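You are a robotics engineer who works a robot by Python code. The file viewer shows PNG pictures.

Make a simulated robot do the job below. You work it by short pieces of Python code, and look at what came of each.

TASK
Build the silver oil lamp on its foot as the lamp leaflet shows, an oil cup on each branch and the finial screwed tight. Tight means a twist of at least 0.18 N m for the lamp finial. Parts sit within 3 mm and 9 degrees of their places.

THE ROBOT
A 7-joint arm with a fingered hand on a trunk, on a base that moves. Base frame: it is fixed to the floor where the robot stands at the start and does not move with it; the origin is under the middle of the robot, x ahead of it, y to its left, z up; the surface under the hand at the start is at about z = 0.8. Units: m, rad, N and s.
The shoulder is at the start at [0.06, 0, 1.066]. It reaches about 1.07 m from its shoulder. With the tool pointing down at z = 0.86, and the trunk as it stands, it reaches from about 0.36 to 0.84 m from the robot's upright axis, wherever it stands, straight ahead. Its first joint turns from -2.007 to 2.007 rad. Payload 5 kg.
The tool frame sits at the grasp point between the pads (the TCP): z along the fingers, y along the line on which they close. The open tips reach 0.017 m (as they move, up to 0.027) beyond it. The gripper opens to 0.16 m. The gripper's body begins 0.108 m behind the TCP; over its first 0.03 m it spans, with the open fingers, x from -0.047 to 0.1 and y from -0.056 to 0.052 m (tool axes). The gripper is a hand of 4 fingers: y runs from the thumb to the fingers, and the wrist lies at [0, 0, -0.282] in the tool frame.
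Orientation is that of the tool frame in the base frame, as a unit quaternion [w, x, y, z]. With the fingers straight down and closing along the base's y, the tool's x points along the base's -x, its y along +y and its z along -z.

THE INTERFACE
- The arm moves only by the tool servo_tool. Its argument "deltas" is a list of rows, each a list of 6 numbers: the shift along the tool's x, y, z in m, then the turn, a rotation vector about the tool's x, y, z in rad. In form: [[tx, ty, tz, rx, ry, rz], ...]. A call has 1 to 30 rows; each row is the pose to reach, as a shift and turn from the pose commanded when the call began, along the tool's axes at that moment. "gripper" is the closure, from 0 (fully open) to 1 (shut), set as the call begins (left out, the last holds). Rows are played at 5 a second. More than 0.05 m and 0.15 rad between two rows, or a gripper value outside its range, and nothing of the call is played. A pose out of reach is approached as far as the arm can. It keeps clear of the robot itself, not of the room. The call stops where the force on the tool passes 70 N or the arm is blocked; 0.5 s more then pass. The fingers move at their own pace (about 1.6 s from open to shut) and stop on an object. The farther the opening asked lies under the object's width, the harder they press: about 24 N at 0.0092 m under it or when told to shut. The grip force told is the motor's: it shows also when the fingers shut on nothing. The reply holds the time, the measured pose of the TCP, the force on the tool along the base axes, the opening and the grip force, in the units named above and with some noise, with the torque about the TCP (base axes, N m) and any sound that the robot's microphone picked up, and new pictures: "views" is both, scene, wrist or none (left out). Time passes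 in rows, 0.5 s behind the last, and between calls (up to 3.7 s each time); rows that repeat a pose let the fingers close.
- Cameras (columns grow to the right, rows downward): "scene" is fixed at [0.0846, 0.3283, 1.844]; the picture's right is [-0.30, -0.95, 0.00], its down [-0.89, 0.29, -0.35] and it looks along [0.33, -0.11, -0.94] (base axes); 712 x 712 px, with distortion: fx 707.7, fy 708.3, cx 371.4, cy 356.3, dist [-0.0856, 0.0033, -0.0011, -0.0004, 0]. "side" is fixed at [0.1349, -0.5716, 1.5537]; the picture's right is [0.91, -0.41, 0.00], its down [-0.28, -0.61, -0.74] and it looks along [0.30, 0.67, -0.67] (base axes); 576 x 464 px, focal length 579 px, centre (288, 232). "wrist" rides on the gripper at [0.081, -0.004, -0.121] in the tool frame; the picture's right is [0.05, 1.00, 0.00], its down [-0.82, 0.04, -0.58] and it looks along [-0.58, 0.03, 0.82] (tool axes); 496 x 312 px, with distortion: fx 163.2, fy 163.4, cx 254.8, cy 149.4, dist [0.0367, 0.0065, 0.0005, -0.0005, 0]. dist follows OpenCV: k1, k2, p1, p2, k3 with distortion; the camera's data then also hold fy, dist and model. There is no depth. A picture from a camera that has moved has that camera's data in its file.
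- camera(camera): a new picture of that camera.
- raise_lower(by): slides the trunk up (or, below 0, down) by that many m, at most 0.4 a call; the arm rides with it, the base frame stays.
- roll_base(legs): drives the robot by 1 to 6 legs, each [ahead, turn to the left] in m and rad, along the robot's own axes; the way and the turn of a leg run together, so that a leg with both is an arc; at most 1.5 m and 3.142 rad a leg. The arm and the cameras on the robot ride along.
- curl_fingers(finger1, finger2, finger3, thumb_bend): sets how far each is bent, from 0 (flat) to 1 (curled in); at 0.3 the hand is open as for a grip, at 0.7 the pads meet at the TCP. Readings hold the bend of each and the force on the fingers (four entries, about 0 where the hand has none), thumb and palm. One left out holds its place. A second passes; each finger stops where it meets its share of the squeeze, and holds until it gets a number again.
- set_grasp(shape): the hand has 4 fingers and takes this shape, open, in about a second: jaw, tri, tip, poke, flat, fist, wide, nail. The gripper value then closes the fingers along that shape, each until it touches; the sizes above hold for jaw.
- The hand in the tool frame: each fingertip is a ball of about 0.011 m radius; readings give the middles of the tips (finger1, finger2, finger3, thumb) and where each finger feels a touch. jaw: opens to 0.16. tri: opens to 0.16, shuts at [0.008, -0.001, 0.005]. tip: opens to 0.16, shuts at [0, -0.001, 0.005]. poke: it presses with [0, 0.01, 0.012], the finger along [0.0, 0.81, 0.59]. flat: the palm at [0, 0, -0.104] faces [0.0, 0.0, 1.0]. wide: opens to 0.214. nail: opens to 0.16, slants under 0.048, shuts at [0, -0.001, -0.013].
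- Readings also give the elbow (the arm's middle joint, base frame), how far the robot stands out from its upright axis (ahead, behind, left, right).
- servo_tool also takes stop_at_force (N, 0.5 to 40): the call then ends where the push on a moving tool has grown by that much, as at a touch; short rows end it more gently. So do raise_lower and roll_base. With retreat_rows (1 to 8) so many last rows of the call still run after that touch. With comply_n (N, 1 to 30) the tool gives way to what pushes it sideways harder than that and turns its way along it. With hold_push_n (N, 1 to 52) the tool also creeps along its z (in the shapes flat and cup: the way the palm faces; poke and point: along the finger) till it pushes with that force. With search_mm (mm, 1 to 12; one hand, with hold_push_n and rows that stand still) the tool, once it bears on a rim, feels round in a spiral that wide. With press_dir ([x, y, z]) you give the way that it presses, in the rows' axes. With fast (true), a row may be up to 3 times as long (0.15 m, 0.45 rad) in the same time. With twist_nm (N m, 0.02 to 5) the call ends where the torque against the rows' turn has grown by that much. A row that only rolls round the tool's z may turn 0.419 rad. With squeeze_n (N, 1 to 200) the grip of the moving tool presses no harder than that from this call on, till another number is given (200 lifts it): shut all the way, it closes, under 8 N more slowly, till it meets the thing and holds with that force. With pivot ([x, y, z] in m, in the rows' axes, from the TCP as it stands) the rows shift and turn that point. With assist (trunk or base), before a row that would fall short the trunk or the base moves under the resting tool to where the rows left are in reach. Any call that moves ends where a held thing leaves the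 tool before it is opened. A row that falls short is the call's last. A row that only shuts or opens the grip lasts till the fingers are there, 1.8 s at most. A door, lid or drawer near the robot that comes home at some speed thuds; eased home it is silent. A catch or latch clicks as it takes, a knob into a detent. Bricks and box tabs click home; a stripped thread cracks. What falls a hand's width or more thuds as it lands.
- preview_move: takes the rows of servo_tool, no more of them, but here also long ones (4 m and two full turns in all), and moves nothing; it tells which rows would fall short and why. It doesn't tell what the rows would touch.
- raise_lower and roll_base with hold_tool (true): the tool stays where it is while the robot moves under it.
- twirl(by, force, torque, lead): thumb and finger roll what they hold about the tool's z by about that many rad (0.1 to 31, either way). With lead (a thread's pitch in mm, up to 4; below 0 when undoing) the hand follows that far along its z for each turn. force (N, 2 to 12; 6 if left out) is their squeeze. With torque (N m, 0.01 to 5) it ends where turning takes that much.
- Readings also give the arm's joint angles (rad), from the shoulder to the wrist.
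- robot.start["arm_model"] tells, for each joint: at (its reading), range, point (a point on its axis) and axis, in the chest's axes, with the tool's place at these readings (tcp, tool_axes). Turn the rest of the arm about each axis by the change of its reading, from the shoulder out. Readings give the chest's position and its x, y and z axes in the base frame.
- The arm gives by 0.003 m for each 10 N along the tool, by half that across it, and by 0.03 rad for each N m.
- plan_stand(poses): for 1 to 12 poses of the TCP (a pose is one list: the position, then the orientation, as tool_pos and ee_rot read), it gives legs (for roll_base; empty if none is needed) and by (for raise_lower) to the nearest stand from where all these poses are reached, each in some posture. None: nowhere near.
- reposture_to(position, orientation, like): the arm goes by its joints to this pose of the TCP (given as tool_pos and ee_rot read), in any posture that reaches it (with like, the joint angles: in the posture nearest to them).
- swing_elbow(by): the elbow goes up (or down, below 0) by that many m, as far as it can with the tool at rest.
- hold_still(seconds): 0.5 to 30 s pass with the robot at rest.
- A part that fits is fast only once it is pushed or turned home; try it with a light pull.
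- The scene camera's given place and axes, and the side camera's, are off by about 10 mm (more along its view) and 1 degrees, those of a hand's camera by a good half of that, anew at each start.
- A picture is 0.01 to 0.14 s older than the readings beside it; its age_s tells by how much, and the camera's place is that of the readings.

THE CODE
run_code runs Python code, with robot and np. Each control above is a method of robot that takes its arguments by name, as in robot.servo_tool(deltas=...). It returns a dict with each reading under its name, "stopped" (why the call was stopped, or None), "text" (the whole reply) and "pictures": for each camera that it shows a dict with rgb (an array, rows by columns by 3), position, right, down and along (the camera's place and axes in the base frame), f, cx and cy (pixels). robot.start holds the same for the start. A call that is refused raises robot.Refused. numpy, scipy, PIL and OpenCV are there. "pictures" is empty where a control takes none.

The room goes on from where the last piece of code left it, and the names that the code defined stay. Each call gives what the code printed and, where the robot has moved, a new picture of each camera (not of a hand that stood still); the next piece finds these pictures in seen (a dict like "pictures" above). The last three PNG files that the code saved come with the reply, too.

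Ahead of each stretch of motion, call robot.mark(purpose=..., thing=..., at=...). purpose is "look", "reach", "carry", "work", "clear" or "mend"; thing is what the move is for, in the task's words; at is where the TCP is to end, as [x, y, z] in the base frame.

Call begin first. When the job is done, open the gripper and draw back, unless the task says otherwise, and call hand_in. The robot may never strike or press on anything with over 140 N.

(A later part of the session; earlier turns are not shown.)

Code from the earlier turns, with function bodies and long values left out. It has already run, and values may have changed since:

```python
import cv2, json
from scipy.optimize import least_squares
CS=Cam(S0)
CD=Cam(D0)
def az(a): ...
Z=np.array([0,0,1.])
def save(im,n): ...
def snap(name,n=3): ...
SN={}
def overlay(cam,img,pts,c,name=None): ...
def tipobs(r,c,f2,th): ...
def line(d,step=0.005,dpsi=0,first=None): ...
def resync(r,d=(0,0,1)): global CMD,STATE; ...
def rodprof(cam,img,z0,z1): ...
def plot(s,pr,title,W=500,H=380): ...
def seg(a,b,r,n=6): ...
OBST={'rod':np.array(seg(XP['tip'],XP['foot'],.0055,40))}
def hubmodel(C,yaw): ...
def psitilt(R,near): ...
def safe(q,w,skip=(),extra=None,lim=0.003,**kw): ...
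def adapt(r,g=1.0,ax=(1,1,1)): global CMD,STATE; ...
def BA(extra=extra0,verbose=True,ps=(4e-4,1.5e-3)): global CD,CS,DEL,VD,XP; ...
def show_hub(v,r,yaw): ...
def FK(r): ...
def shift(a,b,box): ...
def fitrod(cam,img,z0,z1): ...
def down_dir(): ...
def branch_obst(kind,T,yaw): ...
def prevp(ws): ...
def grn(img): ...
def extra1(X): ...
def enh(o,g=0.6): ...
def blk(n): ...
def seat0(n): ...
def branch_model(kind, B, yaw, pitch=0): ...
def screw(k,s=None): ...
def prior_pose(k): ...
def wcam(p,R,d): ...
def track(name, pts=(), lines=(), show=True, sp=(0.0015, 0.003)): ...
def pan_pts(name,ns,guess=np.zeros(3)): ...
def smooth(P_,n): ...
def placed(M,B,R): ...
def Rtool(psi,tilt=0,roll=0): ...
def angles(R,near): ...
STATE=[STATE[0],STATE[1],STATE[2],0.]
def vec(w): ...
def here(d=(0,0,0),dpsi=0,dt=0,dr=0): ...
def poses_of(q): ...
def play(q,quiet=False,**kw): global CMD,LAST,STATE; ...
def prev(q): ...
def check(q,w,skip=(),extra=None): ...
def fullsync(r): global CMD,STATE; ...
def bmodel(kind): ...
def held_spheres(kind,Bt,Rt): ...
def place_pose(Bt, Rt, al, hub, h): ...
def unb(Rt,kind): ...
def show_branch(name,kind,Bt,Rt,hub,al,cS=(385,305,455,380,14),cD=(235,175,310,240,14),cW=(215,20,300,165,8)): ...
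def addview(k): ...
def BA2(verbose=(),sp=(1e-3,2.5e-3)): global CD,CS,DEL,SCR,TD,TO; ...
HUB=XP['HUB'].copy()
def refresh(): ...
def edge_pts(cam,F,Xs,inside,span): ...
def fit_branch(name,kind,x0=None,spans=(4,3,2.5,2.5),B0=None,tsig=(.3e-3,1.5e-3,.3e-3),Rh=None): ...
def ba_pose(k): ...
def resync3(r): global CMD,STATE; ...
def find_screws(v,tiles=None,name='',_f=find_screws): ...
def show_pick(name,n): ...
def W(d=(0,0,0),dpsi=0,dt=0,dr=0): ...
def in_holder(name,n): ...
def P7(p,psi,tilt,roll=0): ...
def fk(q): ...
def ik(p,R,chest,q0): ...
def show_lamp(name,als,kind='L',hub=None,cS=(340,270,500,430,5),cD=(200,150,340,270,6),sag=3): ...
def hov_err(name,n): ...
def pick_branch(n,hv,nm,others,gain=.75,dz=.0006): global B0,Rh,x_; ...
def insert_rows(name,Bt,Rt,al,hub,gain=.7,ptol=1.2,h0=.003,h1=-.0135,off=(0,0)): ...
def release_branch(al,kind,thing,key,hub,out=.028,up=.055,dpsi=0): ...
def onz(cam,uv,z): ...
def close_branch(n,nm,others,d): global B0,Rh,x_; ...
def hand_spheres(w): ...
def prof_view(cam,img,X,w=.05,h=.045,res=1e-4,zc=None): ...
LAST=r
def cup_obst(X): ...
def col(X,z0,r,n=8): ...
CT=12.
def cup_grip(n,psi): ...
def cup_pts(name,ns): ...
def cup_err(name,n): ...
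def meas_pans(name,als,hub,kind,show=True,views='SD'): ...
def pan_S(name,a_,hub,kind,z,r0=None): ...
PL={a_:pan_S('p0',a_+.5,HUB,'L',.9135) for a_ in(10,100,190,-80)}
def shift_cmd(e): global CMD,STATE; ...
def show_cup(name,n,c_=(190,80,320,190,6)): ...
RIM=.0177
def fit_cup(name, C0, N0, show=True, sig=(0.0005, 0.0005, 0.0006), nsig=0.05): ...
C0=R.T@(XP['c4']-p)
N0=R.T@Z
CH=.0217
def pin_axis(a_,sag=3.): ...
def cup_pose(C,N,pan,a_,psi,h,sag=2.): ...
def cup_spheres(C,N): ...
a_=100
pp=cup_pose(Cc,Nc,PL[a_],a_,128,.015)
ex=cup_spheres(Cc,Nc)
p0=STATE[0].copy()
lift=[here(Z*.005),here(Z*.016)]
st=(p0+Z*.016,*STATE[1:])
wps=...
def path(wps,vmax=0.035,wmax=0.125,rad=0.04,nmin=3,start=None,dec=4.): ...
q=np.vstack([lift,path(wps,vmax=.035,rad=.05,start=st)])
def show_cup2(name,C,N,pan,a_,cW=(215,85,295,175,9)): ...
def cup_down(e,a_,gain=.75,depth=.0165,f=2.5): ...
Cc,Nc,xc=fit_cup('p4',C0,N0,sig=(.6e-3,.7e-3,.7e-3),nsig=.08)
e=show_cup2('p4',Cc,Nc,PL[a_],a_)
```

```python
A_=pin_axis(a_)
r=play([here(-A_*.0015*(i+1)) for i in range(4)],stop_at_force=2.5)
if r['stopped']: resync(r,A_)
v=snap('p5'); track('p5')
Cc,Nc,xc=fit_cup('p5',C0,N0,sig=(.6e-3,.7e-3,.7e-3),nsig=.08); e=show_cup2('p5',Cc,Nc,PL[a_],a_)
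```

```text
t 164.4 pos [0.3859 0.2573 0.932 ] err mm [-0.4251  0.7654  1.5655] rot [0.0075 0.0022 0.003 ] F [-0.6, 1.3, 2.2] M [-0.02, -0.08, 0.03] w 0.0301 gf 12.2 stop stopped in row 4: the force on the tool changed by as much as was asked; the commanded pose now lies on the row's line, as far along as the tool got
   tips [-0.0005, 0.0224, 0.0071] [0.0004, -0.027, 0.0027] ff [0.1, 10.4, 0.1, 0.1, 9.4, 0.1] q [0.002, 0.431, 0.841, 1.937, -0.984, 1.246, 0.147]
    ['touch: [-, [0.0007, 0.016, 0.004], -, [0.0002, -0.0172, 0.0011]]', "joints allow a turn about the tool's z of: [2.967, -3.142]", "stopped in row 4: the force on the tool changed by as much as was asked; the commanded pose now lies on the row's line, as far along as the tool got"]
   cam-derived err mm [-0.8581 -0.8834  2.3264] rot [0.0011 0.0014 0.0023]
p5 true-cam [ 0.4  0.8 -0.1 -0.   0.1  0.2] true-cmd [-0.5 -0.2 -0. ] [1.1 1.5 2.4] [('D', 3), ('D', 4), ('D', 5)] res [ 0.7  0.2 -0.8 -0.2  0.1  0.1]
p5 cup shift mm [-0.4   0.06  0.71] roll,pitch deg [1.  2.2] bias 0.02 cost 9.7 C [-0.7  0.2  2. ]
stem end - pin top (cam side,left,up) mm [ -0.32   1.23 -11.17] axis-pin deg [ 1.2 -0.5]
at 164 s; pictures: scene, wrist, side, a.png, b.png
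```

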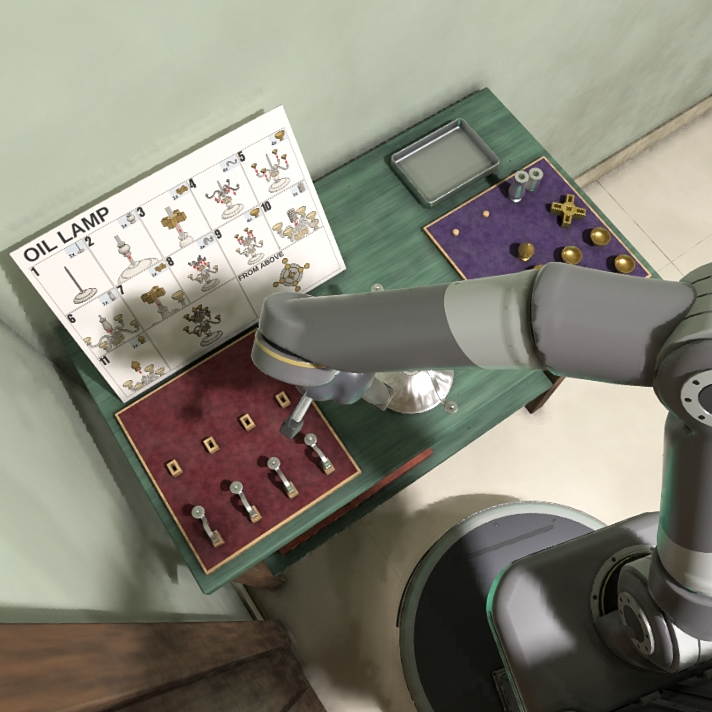

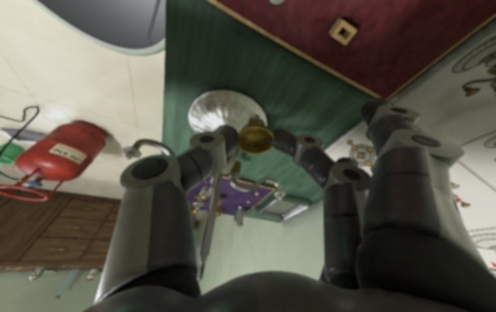

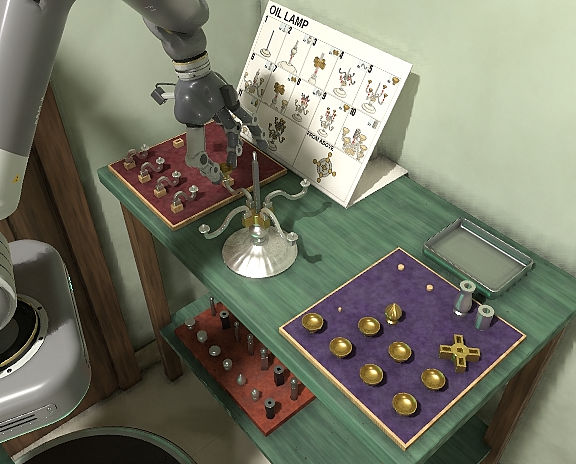

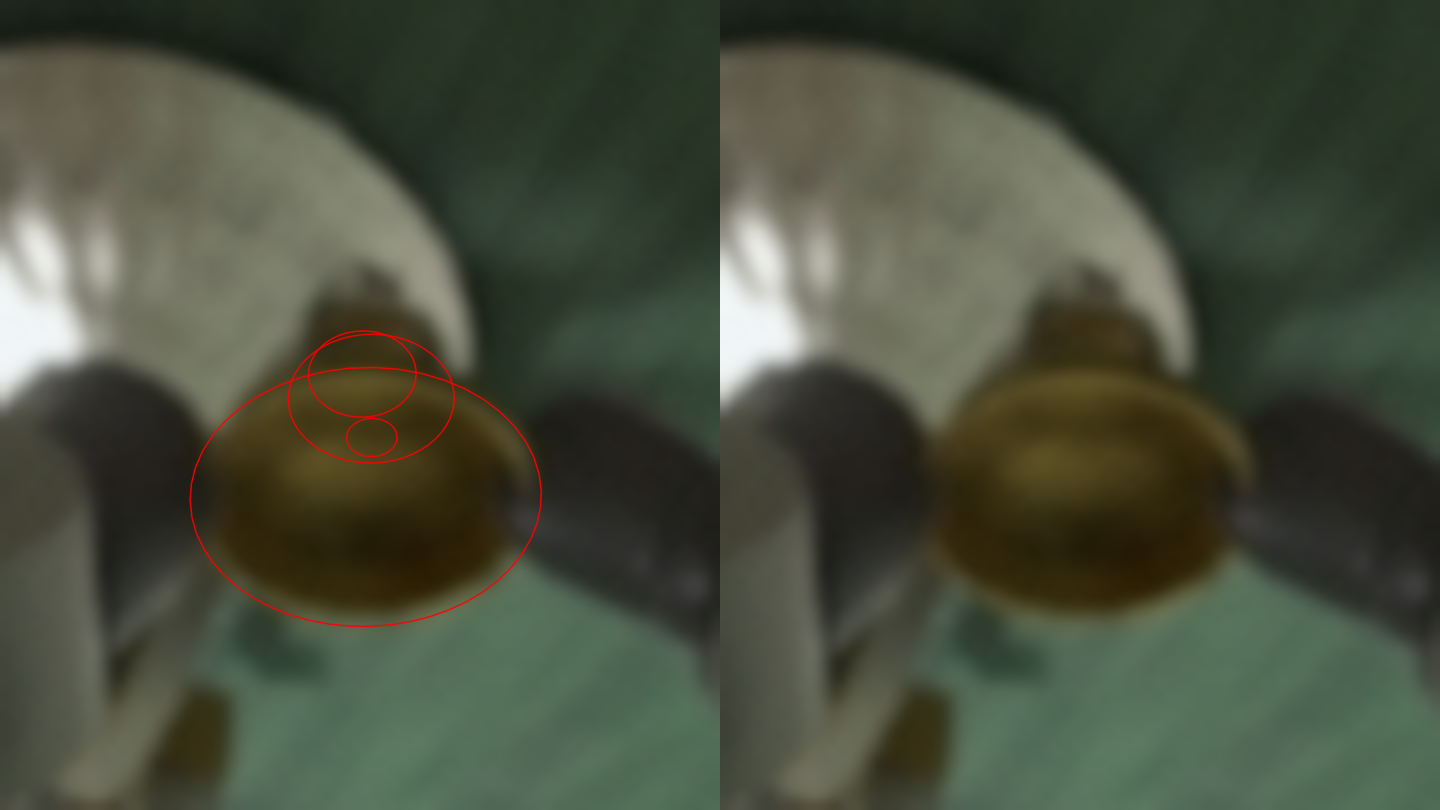

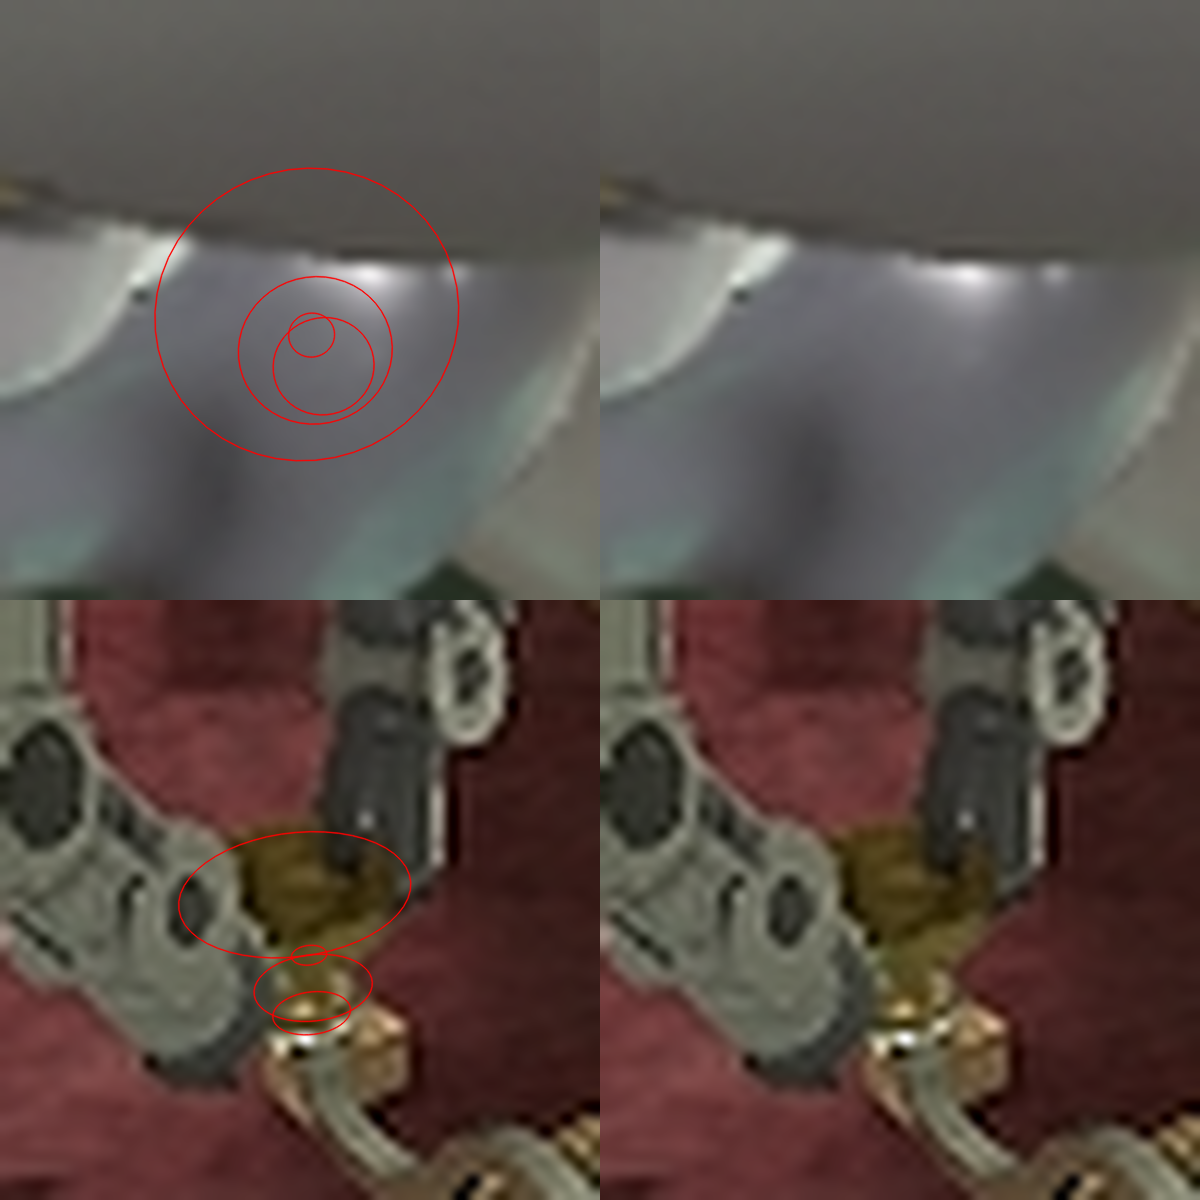

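```python
def release_cup(thing,key,pan,up=.05,ease=.002,g=.73,side=(0,0,0)):
    w1=W(Z*up+np.asarray(side,float)); robot.mark(purpose='clear',thing=thing,at=list(map(float,w1[0])))
    s=W(Z*ease); q=np.vstack([[here(Z*ease)],[here(Z*ease)],path([w1],vmax=.03,start=s,dec=2)])
    r=safe(q,.043,gripper=g,lim=0); OBST[key]=cup_obst(pan+Z*(CH-.001)); return r
r=release_cup('oil cup 1','K1',PL[100],ease=.0025)
v=snap('p6'); track('p6')
def view_cup(name,pan,a_,cW=(205,50,305,170,7)):
    v=SN[name]; A_=pin_axis(a_,3.5); e1=np.cross(A_,[0,1,0]); e1/=np.linalg.norm(e1); a=np.linspace(0,2*np.pi,50); E=np.cos(a)[:,None]*e1+np.sin(a)[:,None]*np.cross(A_,e1)
    M={'rim':pan+A_*CH+E*RIM,'pan':pan+E*.0091}
    save(np.hstack([overlay(v['cw'],v['W']['rgb'],M,cW),overlay(v['cw'],v['W']['rgb'],{},cW)]),'a.png'); o=[]
    for cam,im in((CS,v['S']),(CD,v['D'])):
        u=np.round(cam.proj(pan+Z*.012)).astype(int); c_=(u[0]-25,u[1]-20,u[0]+25,u[1]+20,12)
        o.append(np.hstack([overlay(cam,im['rgb'],M,c_),overlay(cam,im['rgb'],{},c_)]))
    save(np.vstack(o),'b.png')
view_cup('p6',PL[100],100)
```

```text
6 rows; every row is in reach {'B1': (0.0147, [0.0, 0.032, 0.005], [0.386, 0.257, 0.935])}
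t 166.1 pos [0.3843 0.2563 0.9826] err mm [-2.0043 -0.3524 -0.1169] rot [0.0005 0.0012 0.0027] F [-0.4, 0.2, -0.2] M [0.01, -0.03, 0.02] w 0.0446 gf 0.0 stop None
   tips [0.0001, 0.0324, 0.0055] [-0.0004, -0.0343, 0.0038] ff [0.1, 0.1, 0.0, 0.0, 0.0, 0.0] q [0.028, 0.349, 0.864, 1.888, -0.93, 1.354, 0.021]
    ["joints allow a turn about the tool's z of: [3.142, -3.142]"]
   cam-derived err mm [-2.4872 -1.7227  0.2986] rot [-0.0032  0.0029  0.0022]
p6 true-cam [-0.1  0.4 -0.5 -0.  -0.3  0.1] true-cmd [-2.6 -1.3 -0.2] [-3.2  2.6  2.4] [('D', 4), ('D', 5)] res [-0.2  0.2  0.3 -0.3]
at 166 s; pictures: scene, wrist, side, a.png, b.png
```

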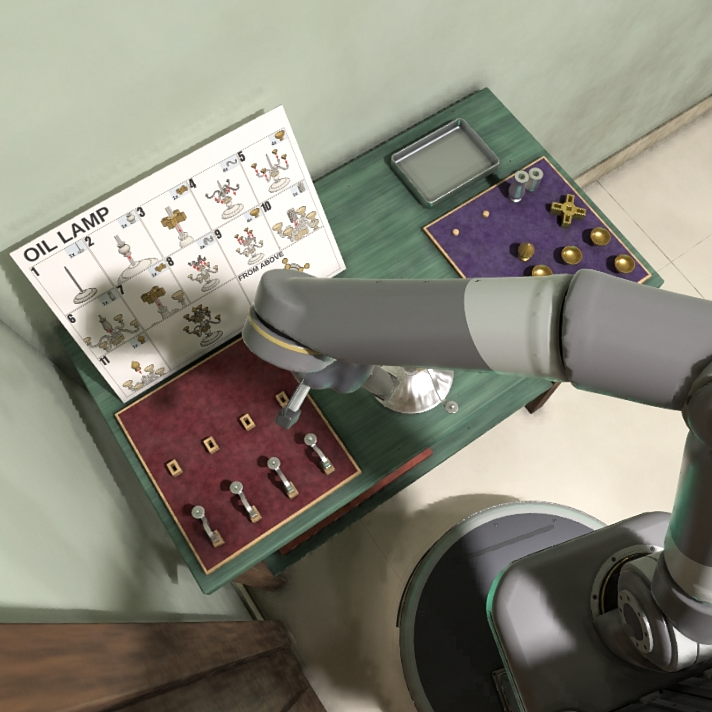

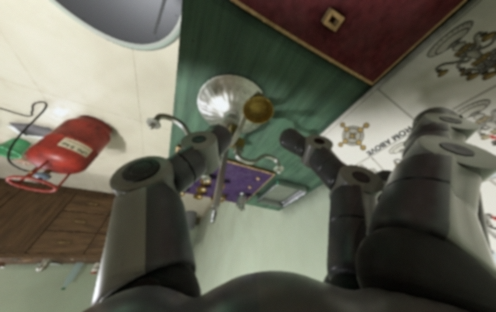

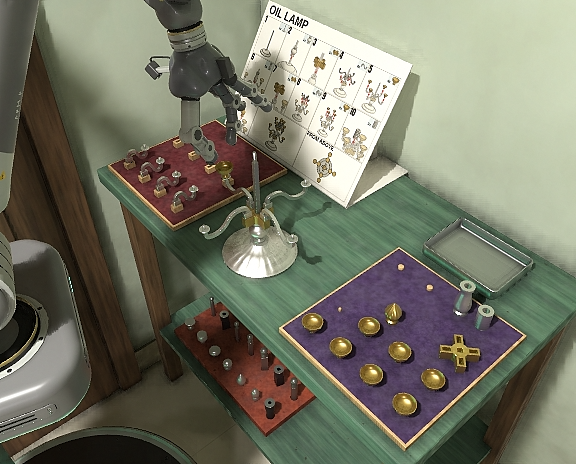

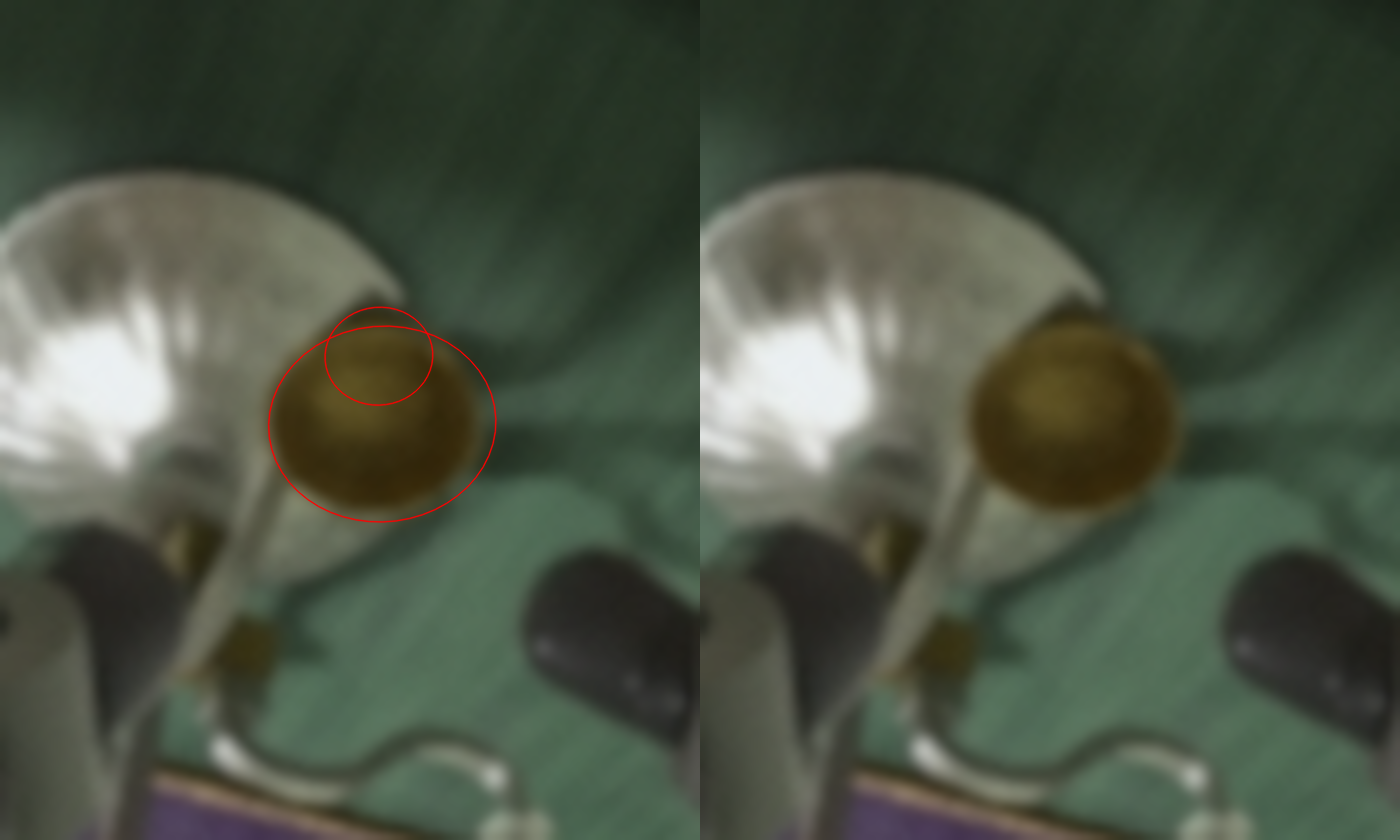

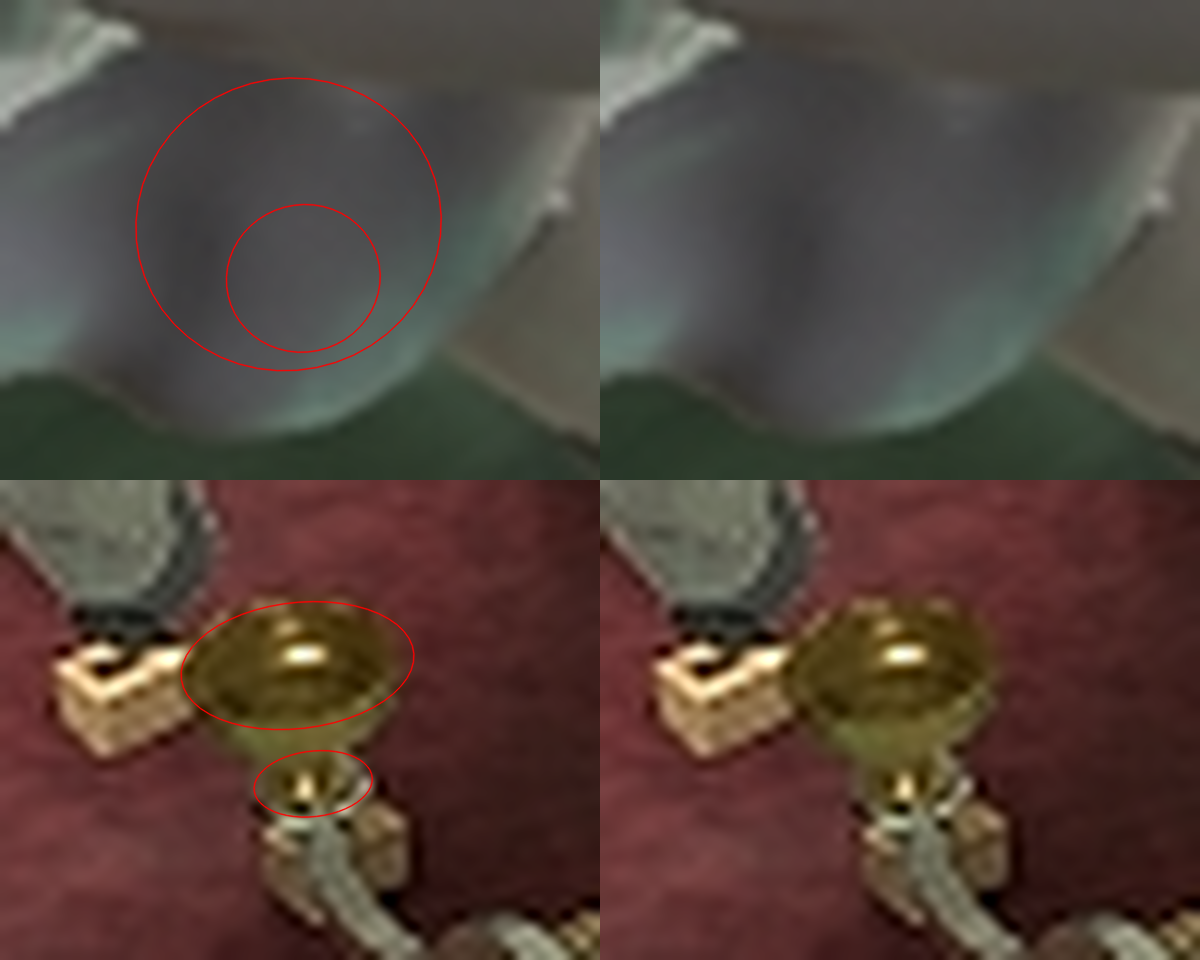

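```python
def reach_cup(n,psi,mid,thing,nm,others):
    gp=cup_grip(n,psi); robot.mark(purpose='reach',thing=thing,at=list(map(float,gp)))
    q=path(mid+[(gp+Z*.075,psi,CT,0),(gp,psi,CT,0)],vmax=.035,wmax=.135,rad=.045,dec=5.5)
    r=safe(q,.043,lim=.002)
    snap(nm); track(nm,cup_pts(nm,[n]+others)); e=cup_err(nm,n); print('err',np.round(e*1e3,2)); show_cup(nm,n); return e
def close_cup(n,e,nm,others,gain=.7):
    global C0,N0
    assert np.abs(e).max()<.003
    r=play([here(-e*gain)]*6,gripper=1,squeeze_n=12); shift_cmd(e*gain*.5)
    v=snap(nm); track(nm,cup_pts(nm,others)); p,R=v['T']; C0=R.T@(XP[n]-p); N0=R.T@Z; print('C0',np.round(C0*1e3,2)); C0[1]=0.
    fit_cup(nm,C0,N0); OBST.pop(n,None); return r
e=reach_cup('c3',151,[(np.array([.39,.24,1.06]),131,CT,0),(np.array([.435,.08,1.075]),141,CT,0)],'oil cup 2','q0',['c7'])
```

```text
21 rows; every row is in reach {'fin': (0.0136, [0.0, 0.032, 0.005], [0.488, -0.105, 0.84]), 'c3': (0.0036, [0.0, 0.032, 0.005], [0.488, -0.105, 0.837]), 'c2': (0.0172, [0.0, -0.034, 0.005], [0.488, -0.105, 0.837]), 'c7': (0.0149, [0.0, -0.039, -0.002], [0.488, -0.105, 0.836]), 'c6': (0.0165, [0.0, -0.048, -0.017], [0.488, -0.105, 0.836])}
t 170.7 pos [ 0.4874 -0.1055  0.8342] err mm [-0.4586 -0.0271 -1.5624] rot [0.0004 0.0003 0.0001] F [0.3, -0.5, -1.0] M [0.0, 0.02, 0.0] w 0.0446 gf 0.1 stop None
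   tips [0.0001, 0.0324, 0.0055] [-0.0004, -0.0343, 0.0038] ff [0.0, 0.0, 0.0, 0.0, 0.1, 0.0] q [0.574, 0.483, 0.48, 2.061, -0.757, 0.604, -0.874]
    ["joints allow a turn about the tool's z of: [5.76, -2.269]"]
   cam-derived err mm [ 0.7674 -1.5314 -2.0083] rot [-0.004   0.003  -0.0017]
c3 [ 0.1 -0.8] 1.13 0.19
c7 [ 0.2 -0.6] 0.85 0.21
q0 true-cam [-0.3  0.8  0.2 -0.1  0.4  0.3] true-cmd [ 0.5 -0.7 -1.8] [-4.   3.3 -1.4] [('D', 4), ('D', 5)] res [ 0.7  0.3 -0.9 -0.3  0.2 -0.  -0.1 -0. ]
err [ 0.47 -0.73 -1.79]
at 171 s; pictures: scene, wrist, side, a.png
```

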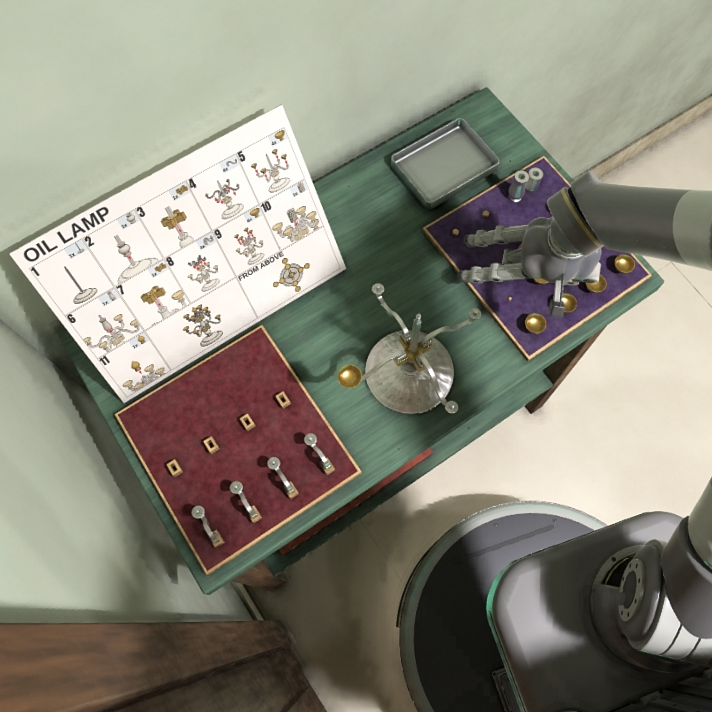

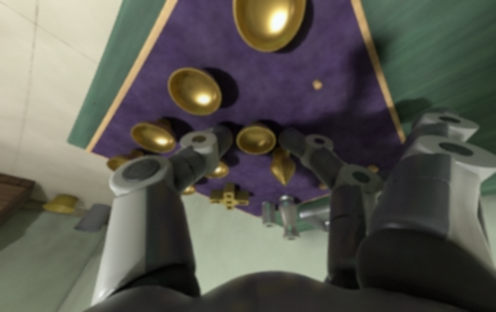

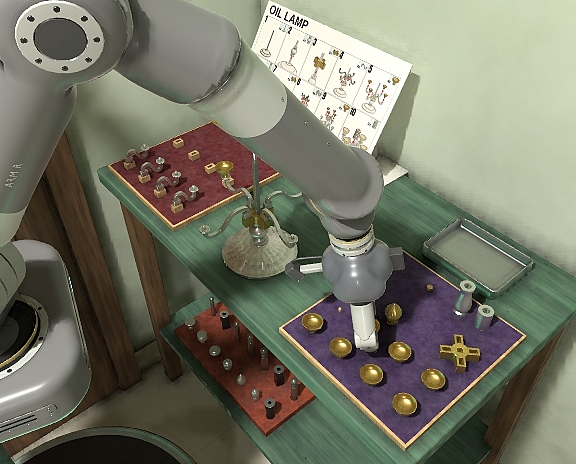

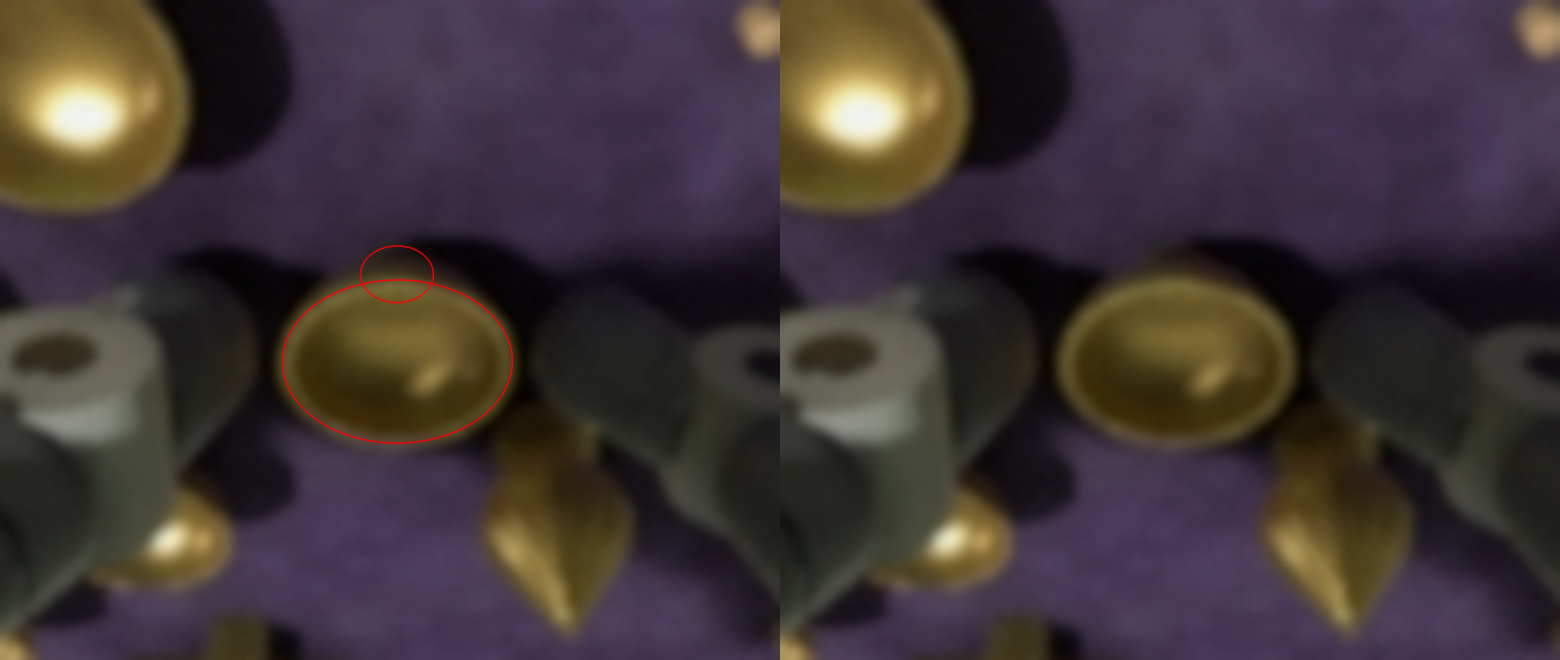

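```python
r=close_cup('c3',e,'q1',['c7'],gain=.8)
a_=190; PL[a_]=pan_S('q1',190,HUB,'L',.9140)
def carry_cup(a_,psi,mid,thing,pans,go_=True,h=.015):
    global pp,ex
    pp=cup_pose(C0,N0,pans[a_],a_,psi,h); ex=cup_spheres(C0,N0); p0=STATE[0].copy()
    lift=[here(Z*.005),here(Z*.016)]; st=(p0+Z*.016,*STATE[1:])
    q=np.vstack([lift,path(mid+[(pp[0]+Z*.045,*pp[1:]),pp],vmax=.035,wmax=.135,rad=.05,start=st)])
    print('seated',check([np.r_[pp[0]-Z*.018,pp[1:]]],.043))
    if not go_: print(len(q),prev(q),check(q,.033,extra=ex)); return
    robot.mark(purpose='carry',thing=thing,at=list(map(float,pp[0]-Z*.016)))
    return safe(q,.033,extra=ex)
p0=STATE[0].copy()
mid=[(p0+Z*.08+np.array([-.01,0,0]),153,CT,0),(np.array([.33,-.04,.985]),170,CT,0)]
carry_cup(190,180,mid,'oil cup 2',PL,go_=False)
```

```text
t 172.3 pos [ 0.4867 -0.1051  0.8362] err mm [-0.7845 -0.2145 -0.9921] rot [0.0004 0.0003 0.0001] F [0.5, 0.4, 0.4] M [-0.02, -0.02, 0.0] w 0.0305 gf 12.0 stop None
   tips [0.0002, 0.0242, 0.006] [0.0001, -0.0267, 0.0031] ff [0.0, 10.0, 0.0, 0.1, 9.9, 0.0] q [0.576, 0.48, 0.482, 2.061, -0.754, 0.607, -0.88]
    ['mean force: [0.05, 0.05, 0.04]', 'touch: [-, [0.0006, 0.0157, 0.004], -, [0.0009, -0.0175, 0.0012]]', "joints allow a turn about the tool's z of: [5.76, -2.269]"]
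   cam-derived err mm [-0.0987 -1.9185 -1.4929] rot [-0.0022  0.0005 -0.0015]
c7 [-0.9 -0.5] 0.8 0.19
q1 true-cam [ 0.7  0.9  0.4 -2.1 -0.4 -0.1] true-cmd [ 0.4 -0.7 -0.4] [-4.2  0.1 -1.6] [('S', 1), ('D', 4), ('D', 5)] res [ 0.7  0.3  0.2  0.2  0.4 -0.7 -0.2  0.4]
C0 [0.27 0.55 2.75]
q1 cup shift mm [-0.14 -0.19  0.32] roll,pitch deg [-1.1  0.5] bias 0.21 cost 7.0 C [0.1 0.2 2.5]
pan 190 [0.3051 0.1324 0.914 ] r 0.1048 az -169.1 0.03 0.13
seated {'B2': (0.0144, [0.0, 0.032, 0.005], [0.303, 0.132, 0.935])}
18 every row is in reach {'fin': (0.0141, [0.0, 0.027, 0.005], [0.488, -0.105, 0.841]), 'c2': (0.0194, [0.0, -0.03, 0.005], [0.488, -0.105, 0.841]), 'c7': (0.0173, [0.0, -0.034, -0.002], [0.488, -0.105, 0.841]), 'B3': (0.0158, [0.03, 0.095, 0.004], [0.416, -0.078, 0.945]), 'B2': (0.0046, [0.004, 0.0, 0.018], [0.303, 0.132, 0.953])}
at 172 s; pictures: scene, wrist, side
```

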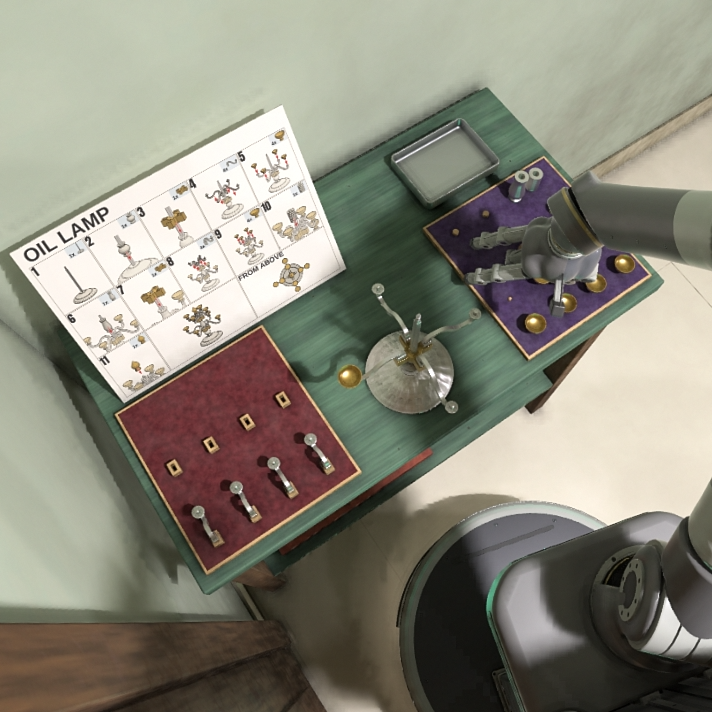

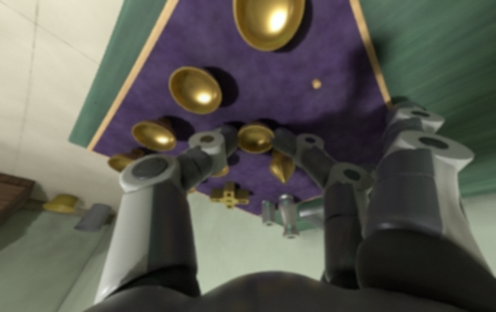

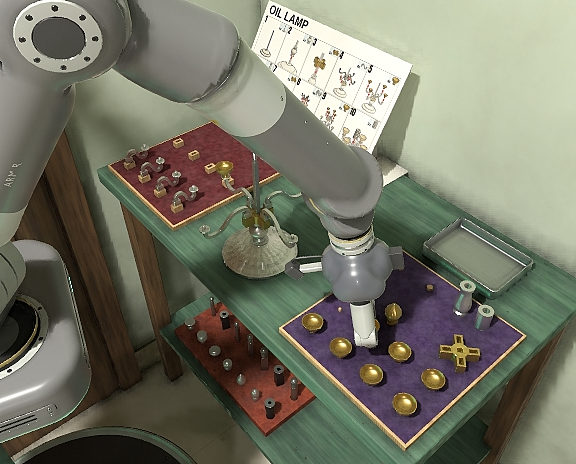

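```python
mid=[(p0+Z*.10+np.array([-.01,0,0]),153,CT,0),(np.array([.33,-.04,.985]),170,CT,0)]
r=carry_cup(190,180,mid,'oil cup 2',PL)
def hover_cup(nm,a_,pans):
    global Cc,Nc
    snap(nm); track(nm)
    C,N,x=fit_cup(nm,C0,N0,sig=(.6e-3,.7e-3,.7e-3),nsig=.08)
    Cc=(C+C0)/2 if np.abs(x[3:]).max()<.05 else C; Nc=(N+N0)/2 if np.abs(x[3:]).max()<.05 else N
    return show_cup2(nm,Cc,Nc,pans[a_],a_)
e=hover_cup('q2',190,PL)
```

```text
seated {'B2': (0.0144, [0.0, 0.032, 0.005], [0.303, 0.132, 0.935])}
19 rows; every row is in reach {'fin': (0.0141, [0.0, 0.027, 0.005], [0.488, -0.105, 0.841]), 'c2': (0.0194, [0.0, -0.03, 0.005], [0.488, -0.105, 0.841]), 'c7': (0.0173, [0.0, -0.034, -0.002], [0.488, -0.105, 0.841]), 'B2': (0.0046, [0.004, 0.0, 0.018], [0.303, 0.132, 0.953])}
t 178.5 pos [0.3046 0.1331 0.9525] err mm [ 1.1723  0.9637 -0.915 ] rot [ 0.0017 -0.0009  0.0005] F [0.4, 0.6, -0.1] M [0.01, -0.02, -0.01] w 0.0298 gf 5.4 stop None
   tips [0.0002, 0.0242, 0.006] [0.0002, -0.0267, 0.0036] ff [0.0, 4.8, 0.1, 0.1, 4.8, 0.0] q [1.216, 0.663, 1.981, 2.47, -1.292, 1.196, -0.543]
    ['touch: [-, [0.0022, 0.0163, 0.004], -, [-0.0001, -0.0168, 0.0019]]', "joints allow a turn about the tool's z of: [3.84, -2.443]"]
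   cam-derived err mm [ 0.5429 -0.3486 -0.8807] rot [-0.0048 -0.0012 -0.0006]
q2 true-cam [-0.   0.9  0.6 -0.4 -0.3  0.1] true-cmd [ 0.5  0.6 -0.3] [-5.2 -1.6 -0.5] [('D', 4), ('D', 5)] res [ 0.3  0.5 -0.2 -0.4]
q2 cup shift mm [ 0.13 -0.17 -0.35] roll,pitch deg [-0.3  8.8] bias -0.84 cost 12.7 C [0.5 0.2 3.1]
stem end - pin top (cam side,left,up) mm [-3.58 -0.71  7.73] axis-pin deg [ 7.9 -0.2]
at 179 s; pictures: scene, wrist, side, a.png, b.png
```

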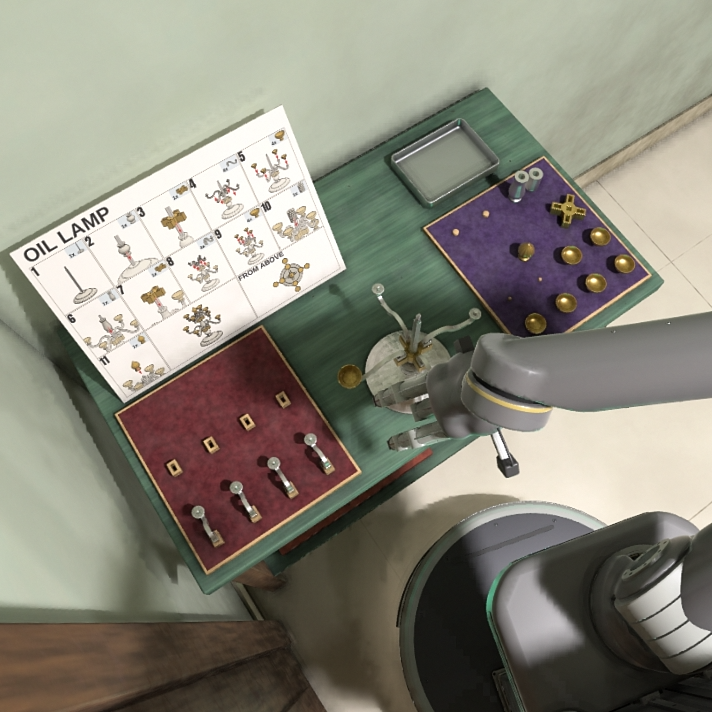

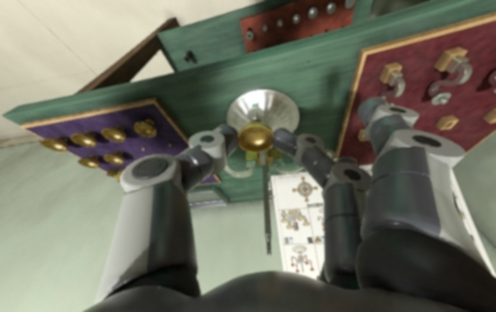

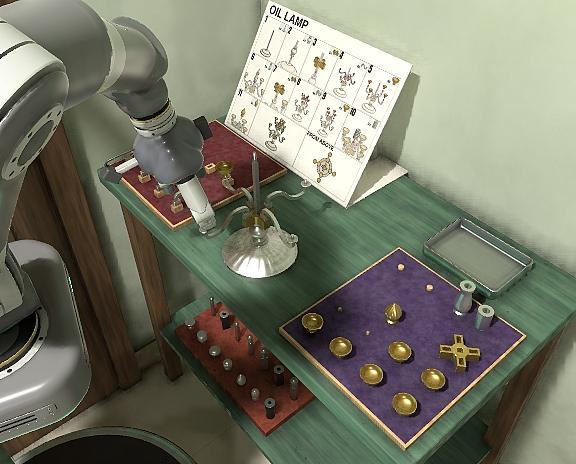

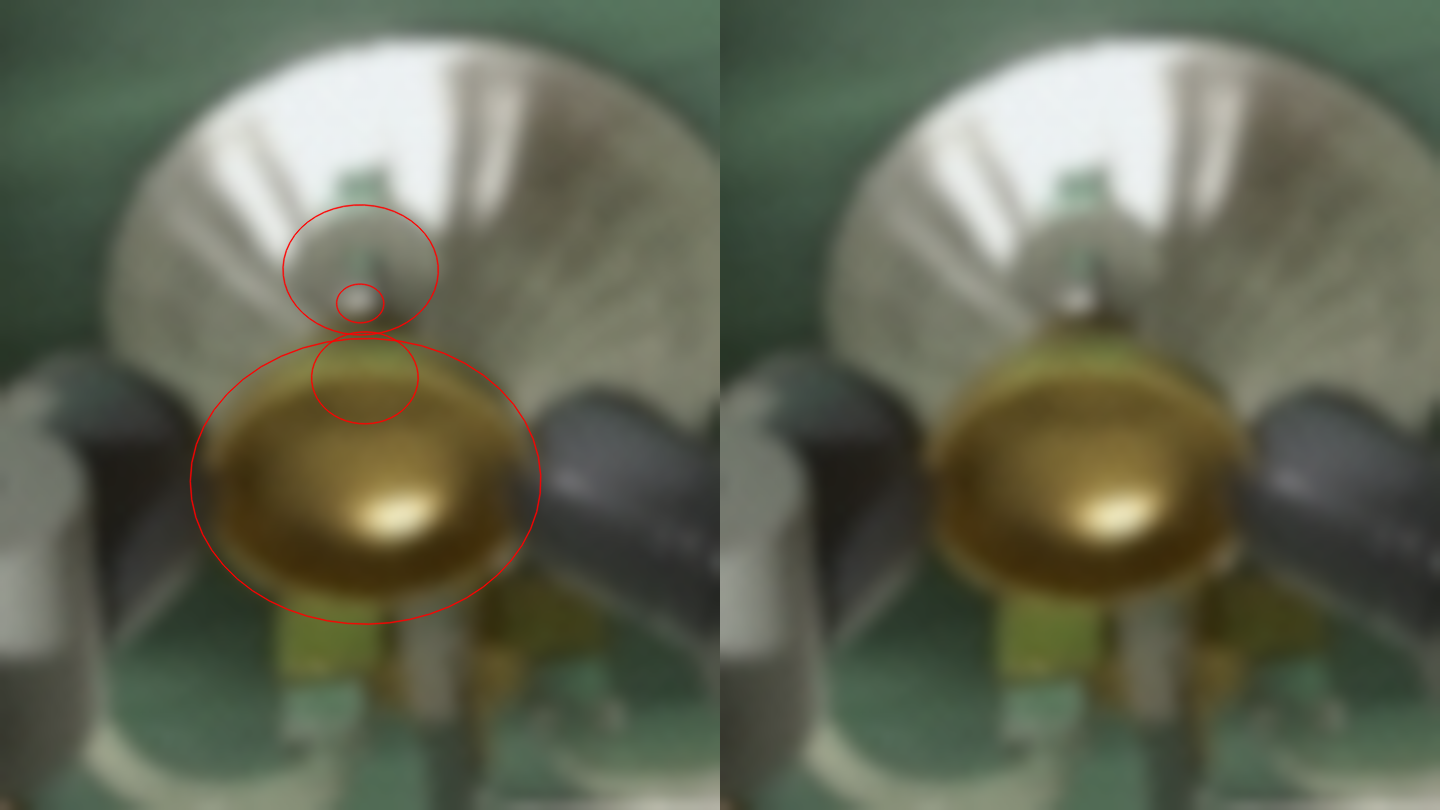

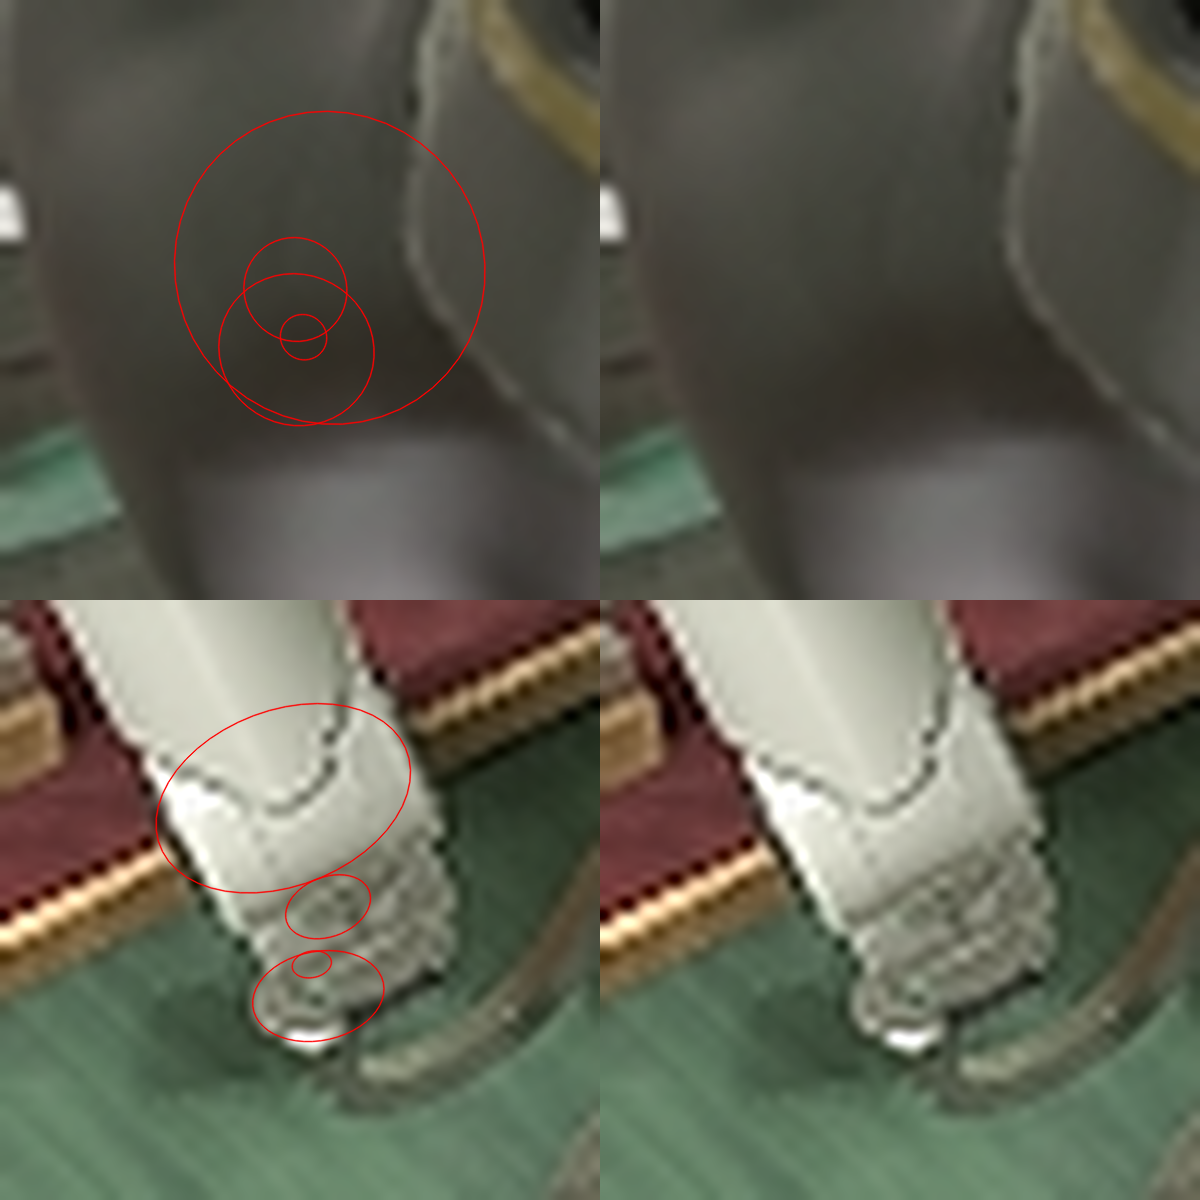

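```python
print(LAST['elbow'],LAST['stands out'])
Cc,Nc=C0+np.array([.0001,0,.0002]),N0
e=show_cup2('q2',Cc,Nc,PL[190],190)
a=SN['q1']['W']['rgb'][110:165,225:285]; b=SN['q2']['W']['rgb'][110:165,225:285]; c=SN['p3']['W']['rgb'][110:165,225:285]
def nrm(x): x=x.astype(float); return np.clip(255*(x/np.percentile(x,97))**.7,0,255).astype(np.uint8)
o=np.hstack([cv2.resize(nrm(x),None,fx=9,fy=9,interpolation=cv2.INTER_LANCZOS4) for x in(a,b,c)])
for y in range(0,495,45): cv2.line(o,(0,y),(1620,y),(0,255,255),1)
save(o,'b.png')
```

```text
[0.0903, -0.199, 1.3787] [0.431, 0.302, 0.345, 0.345]
stem end - pin top (cam side,left,up) mm [-0.33 -0.43  7.48] axis-pin deg [-0.9 -0.5]
at 179 s; pictures: a.png, b.png
```

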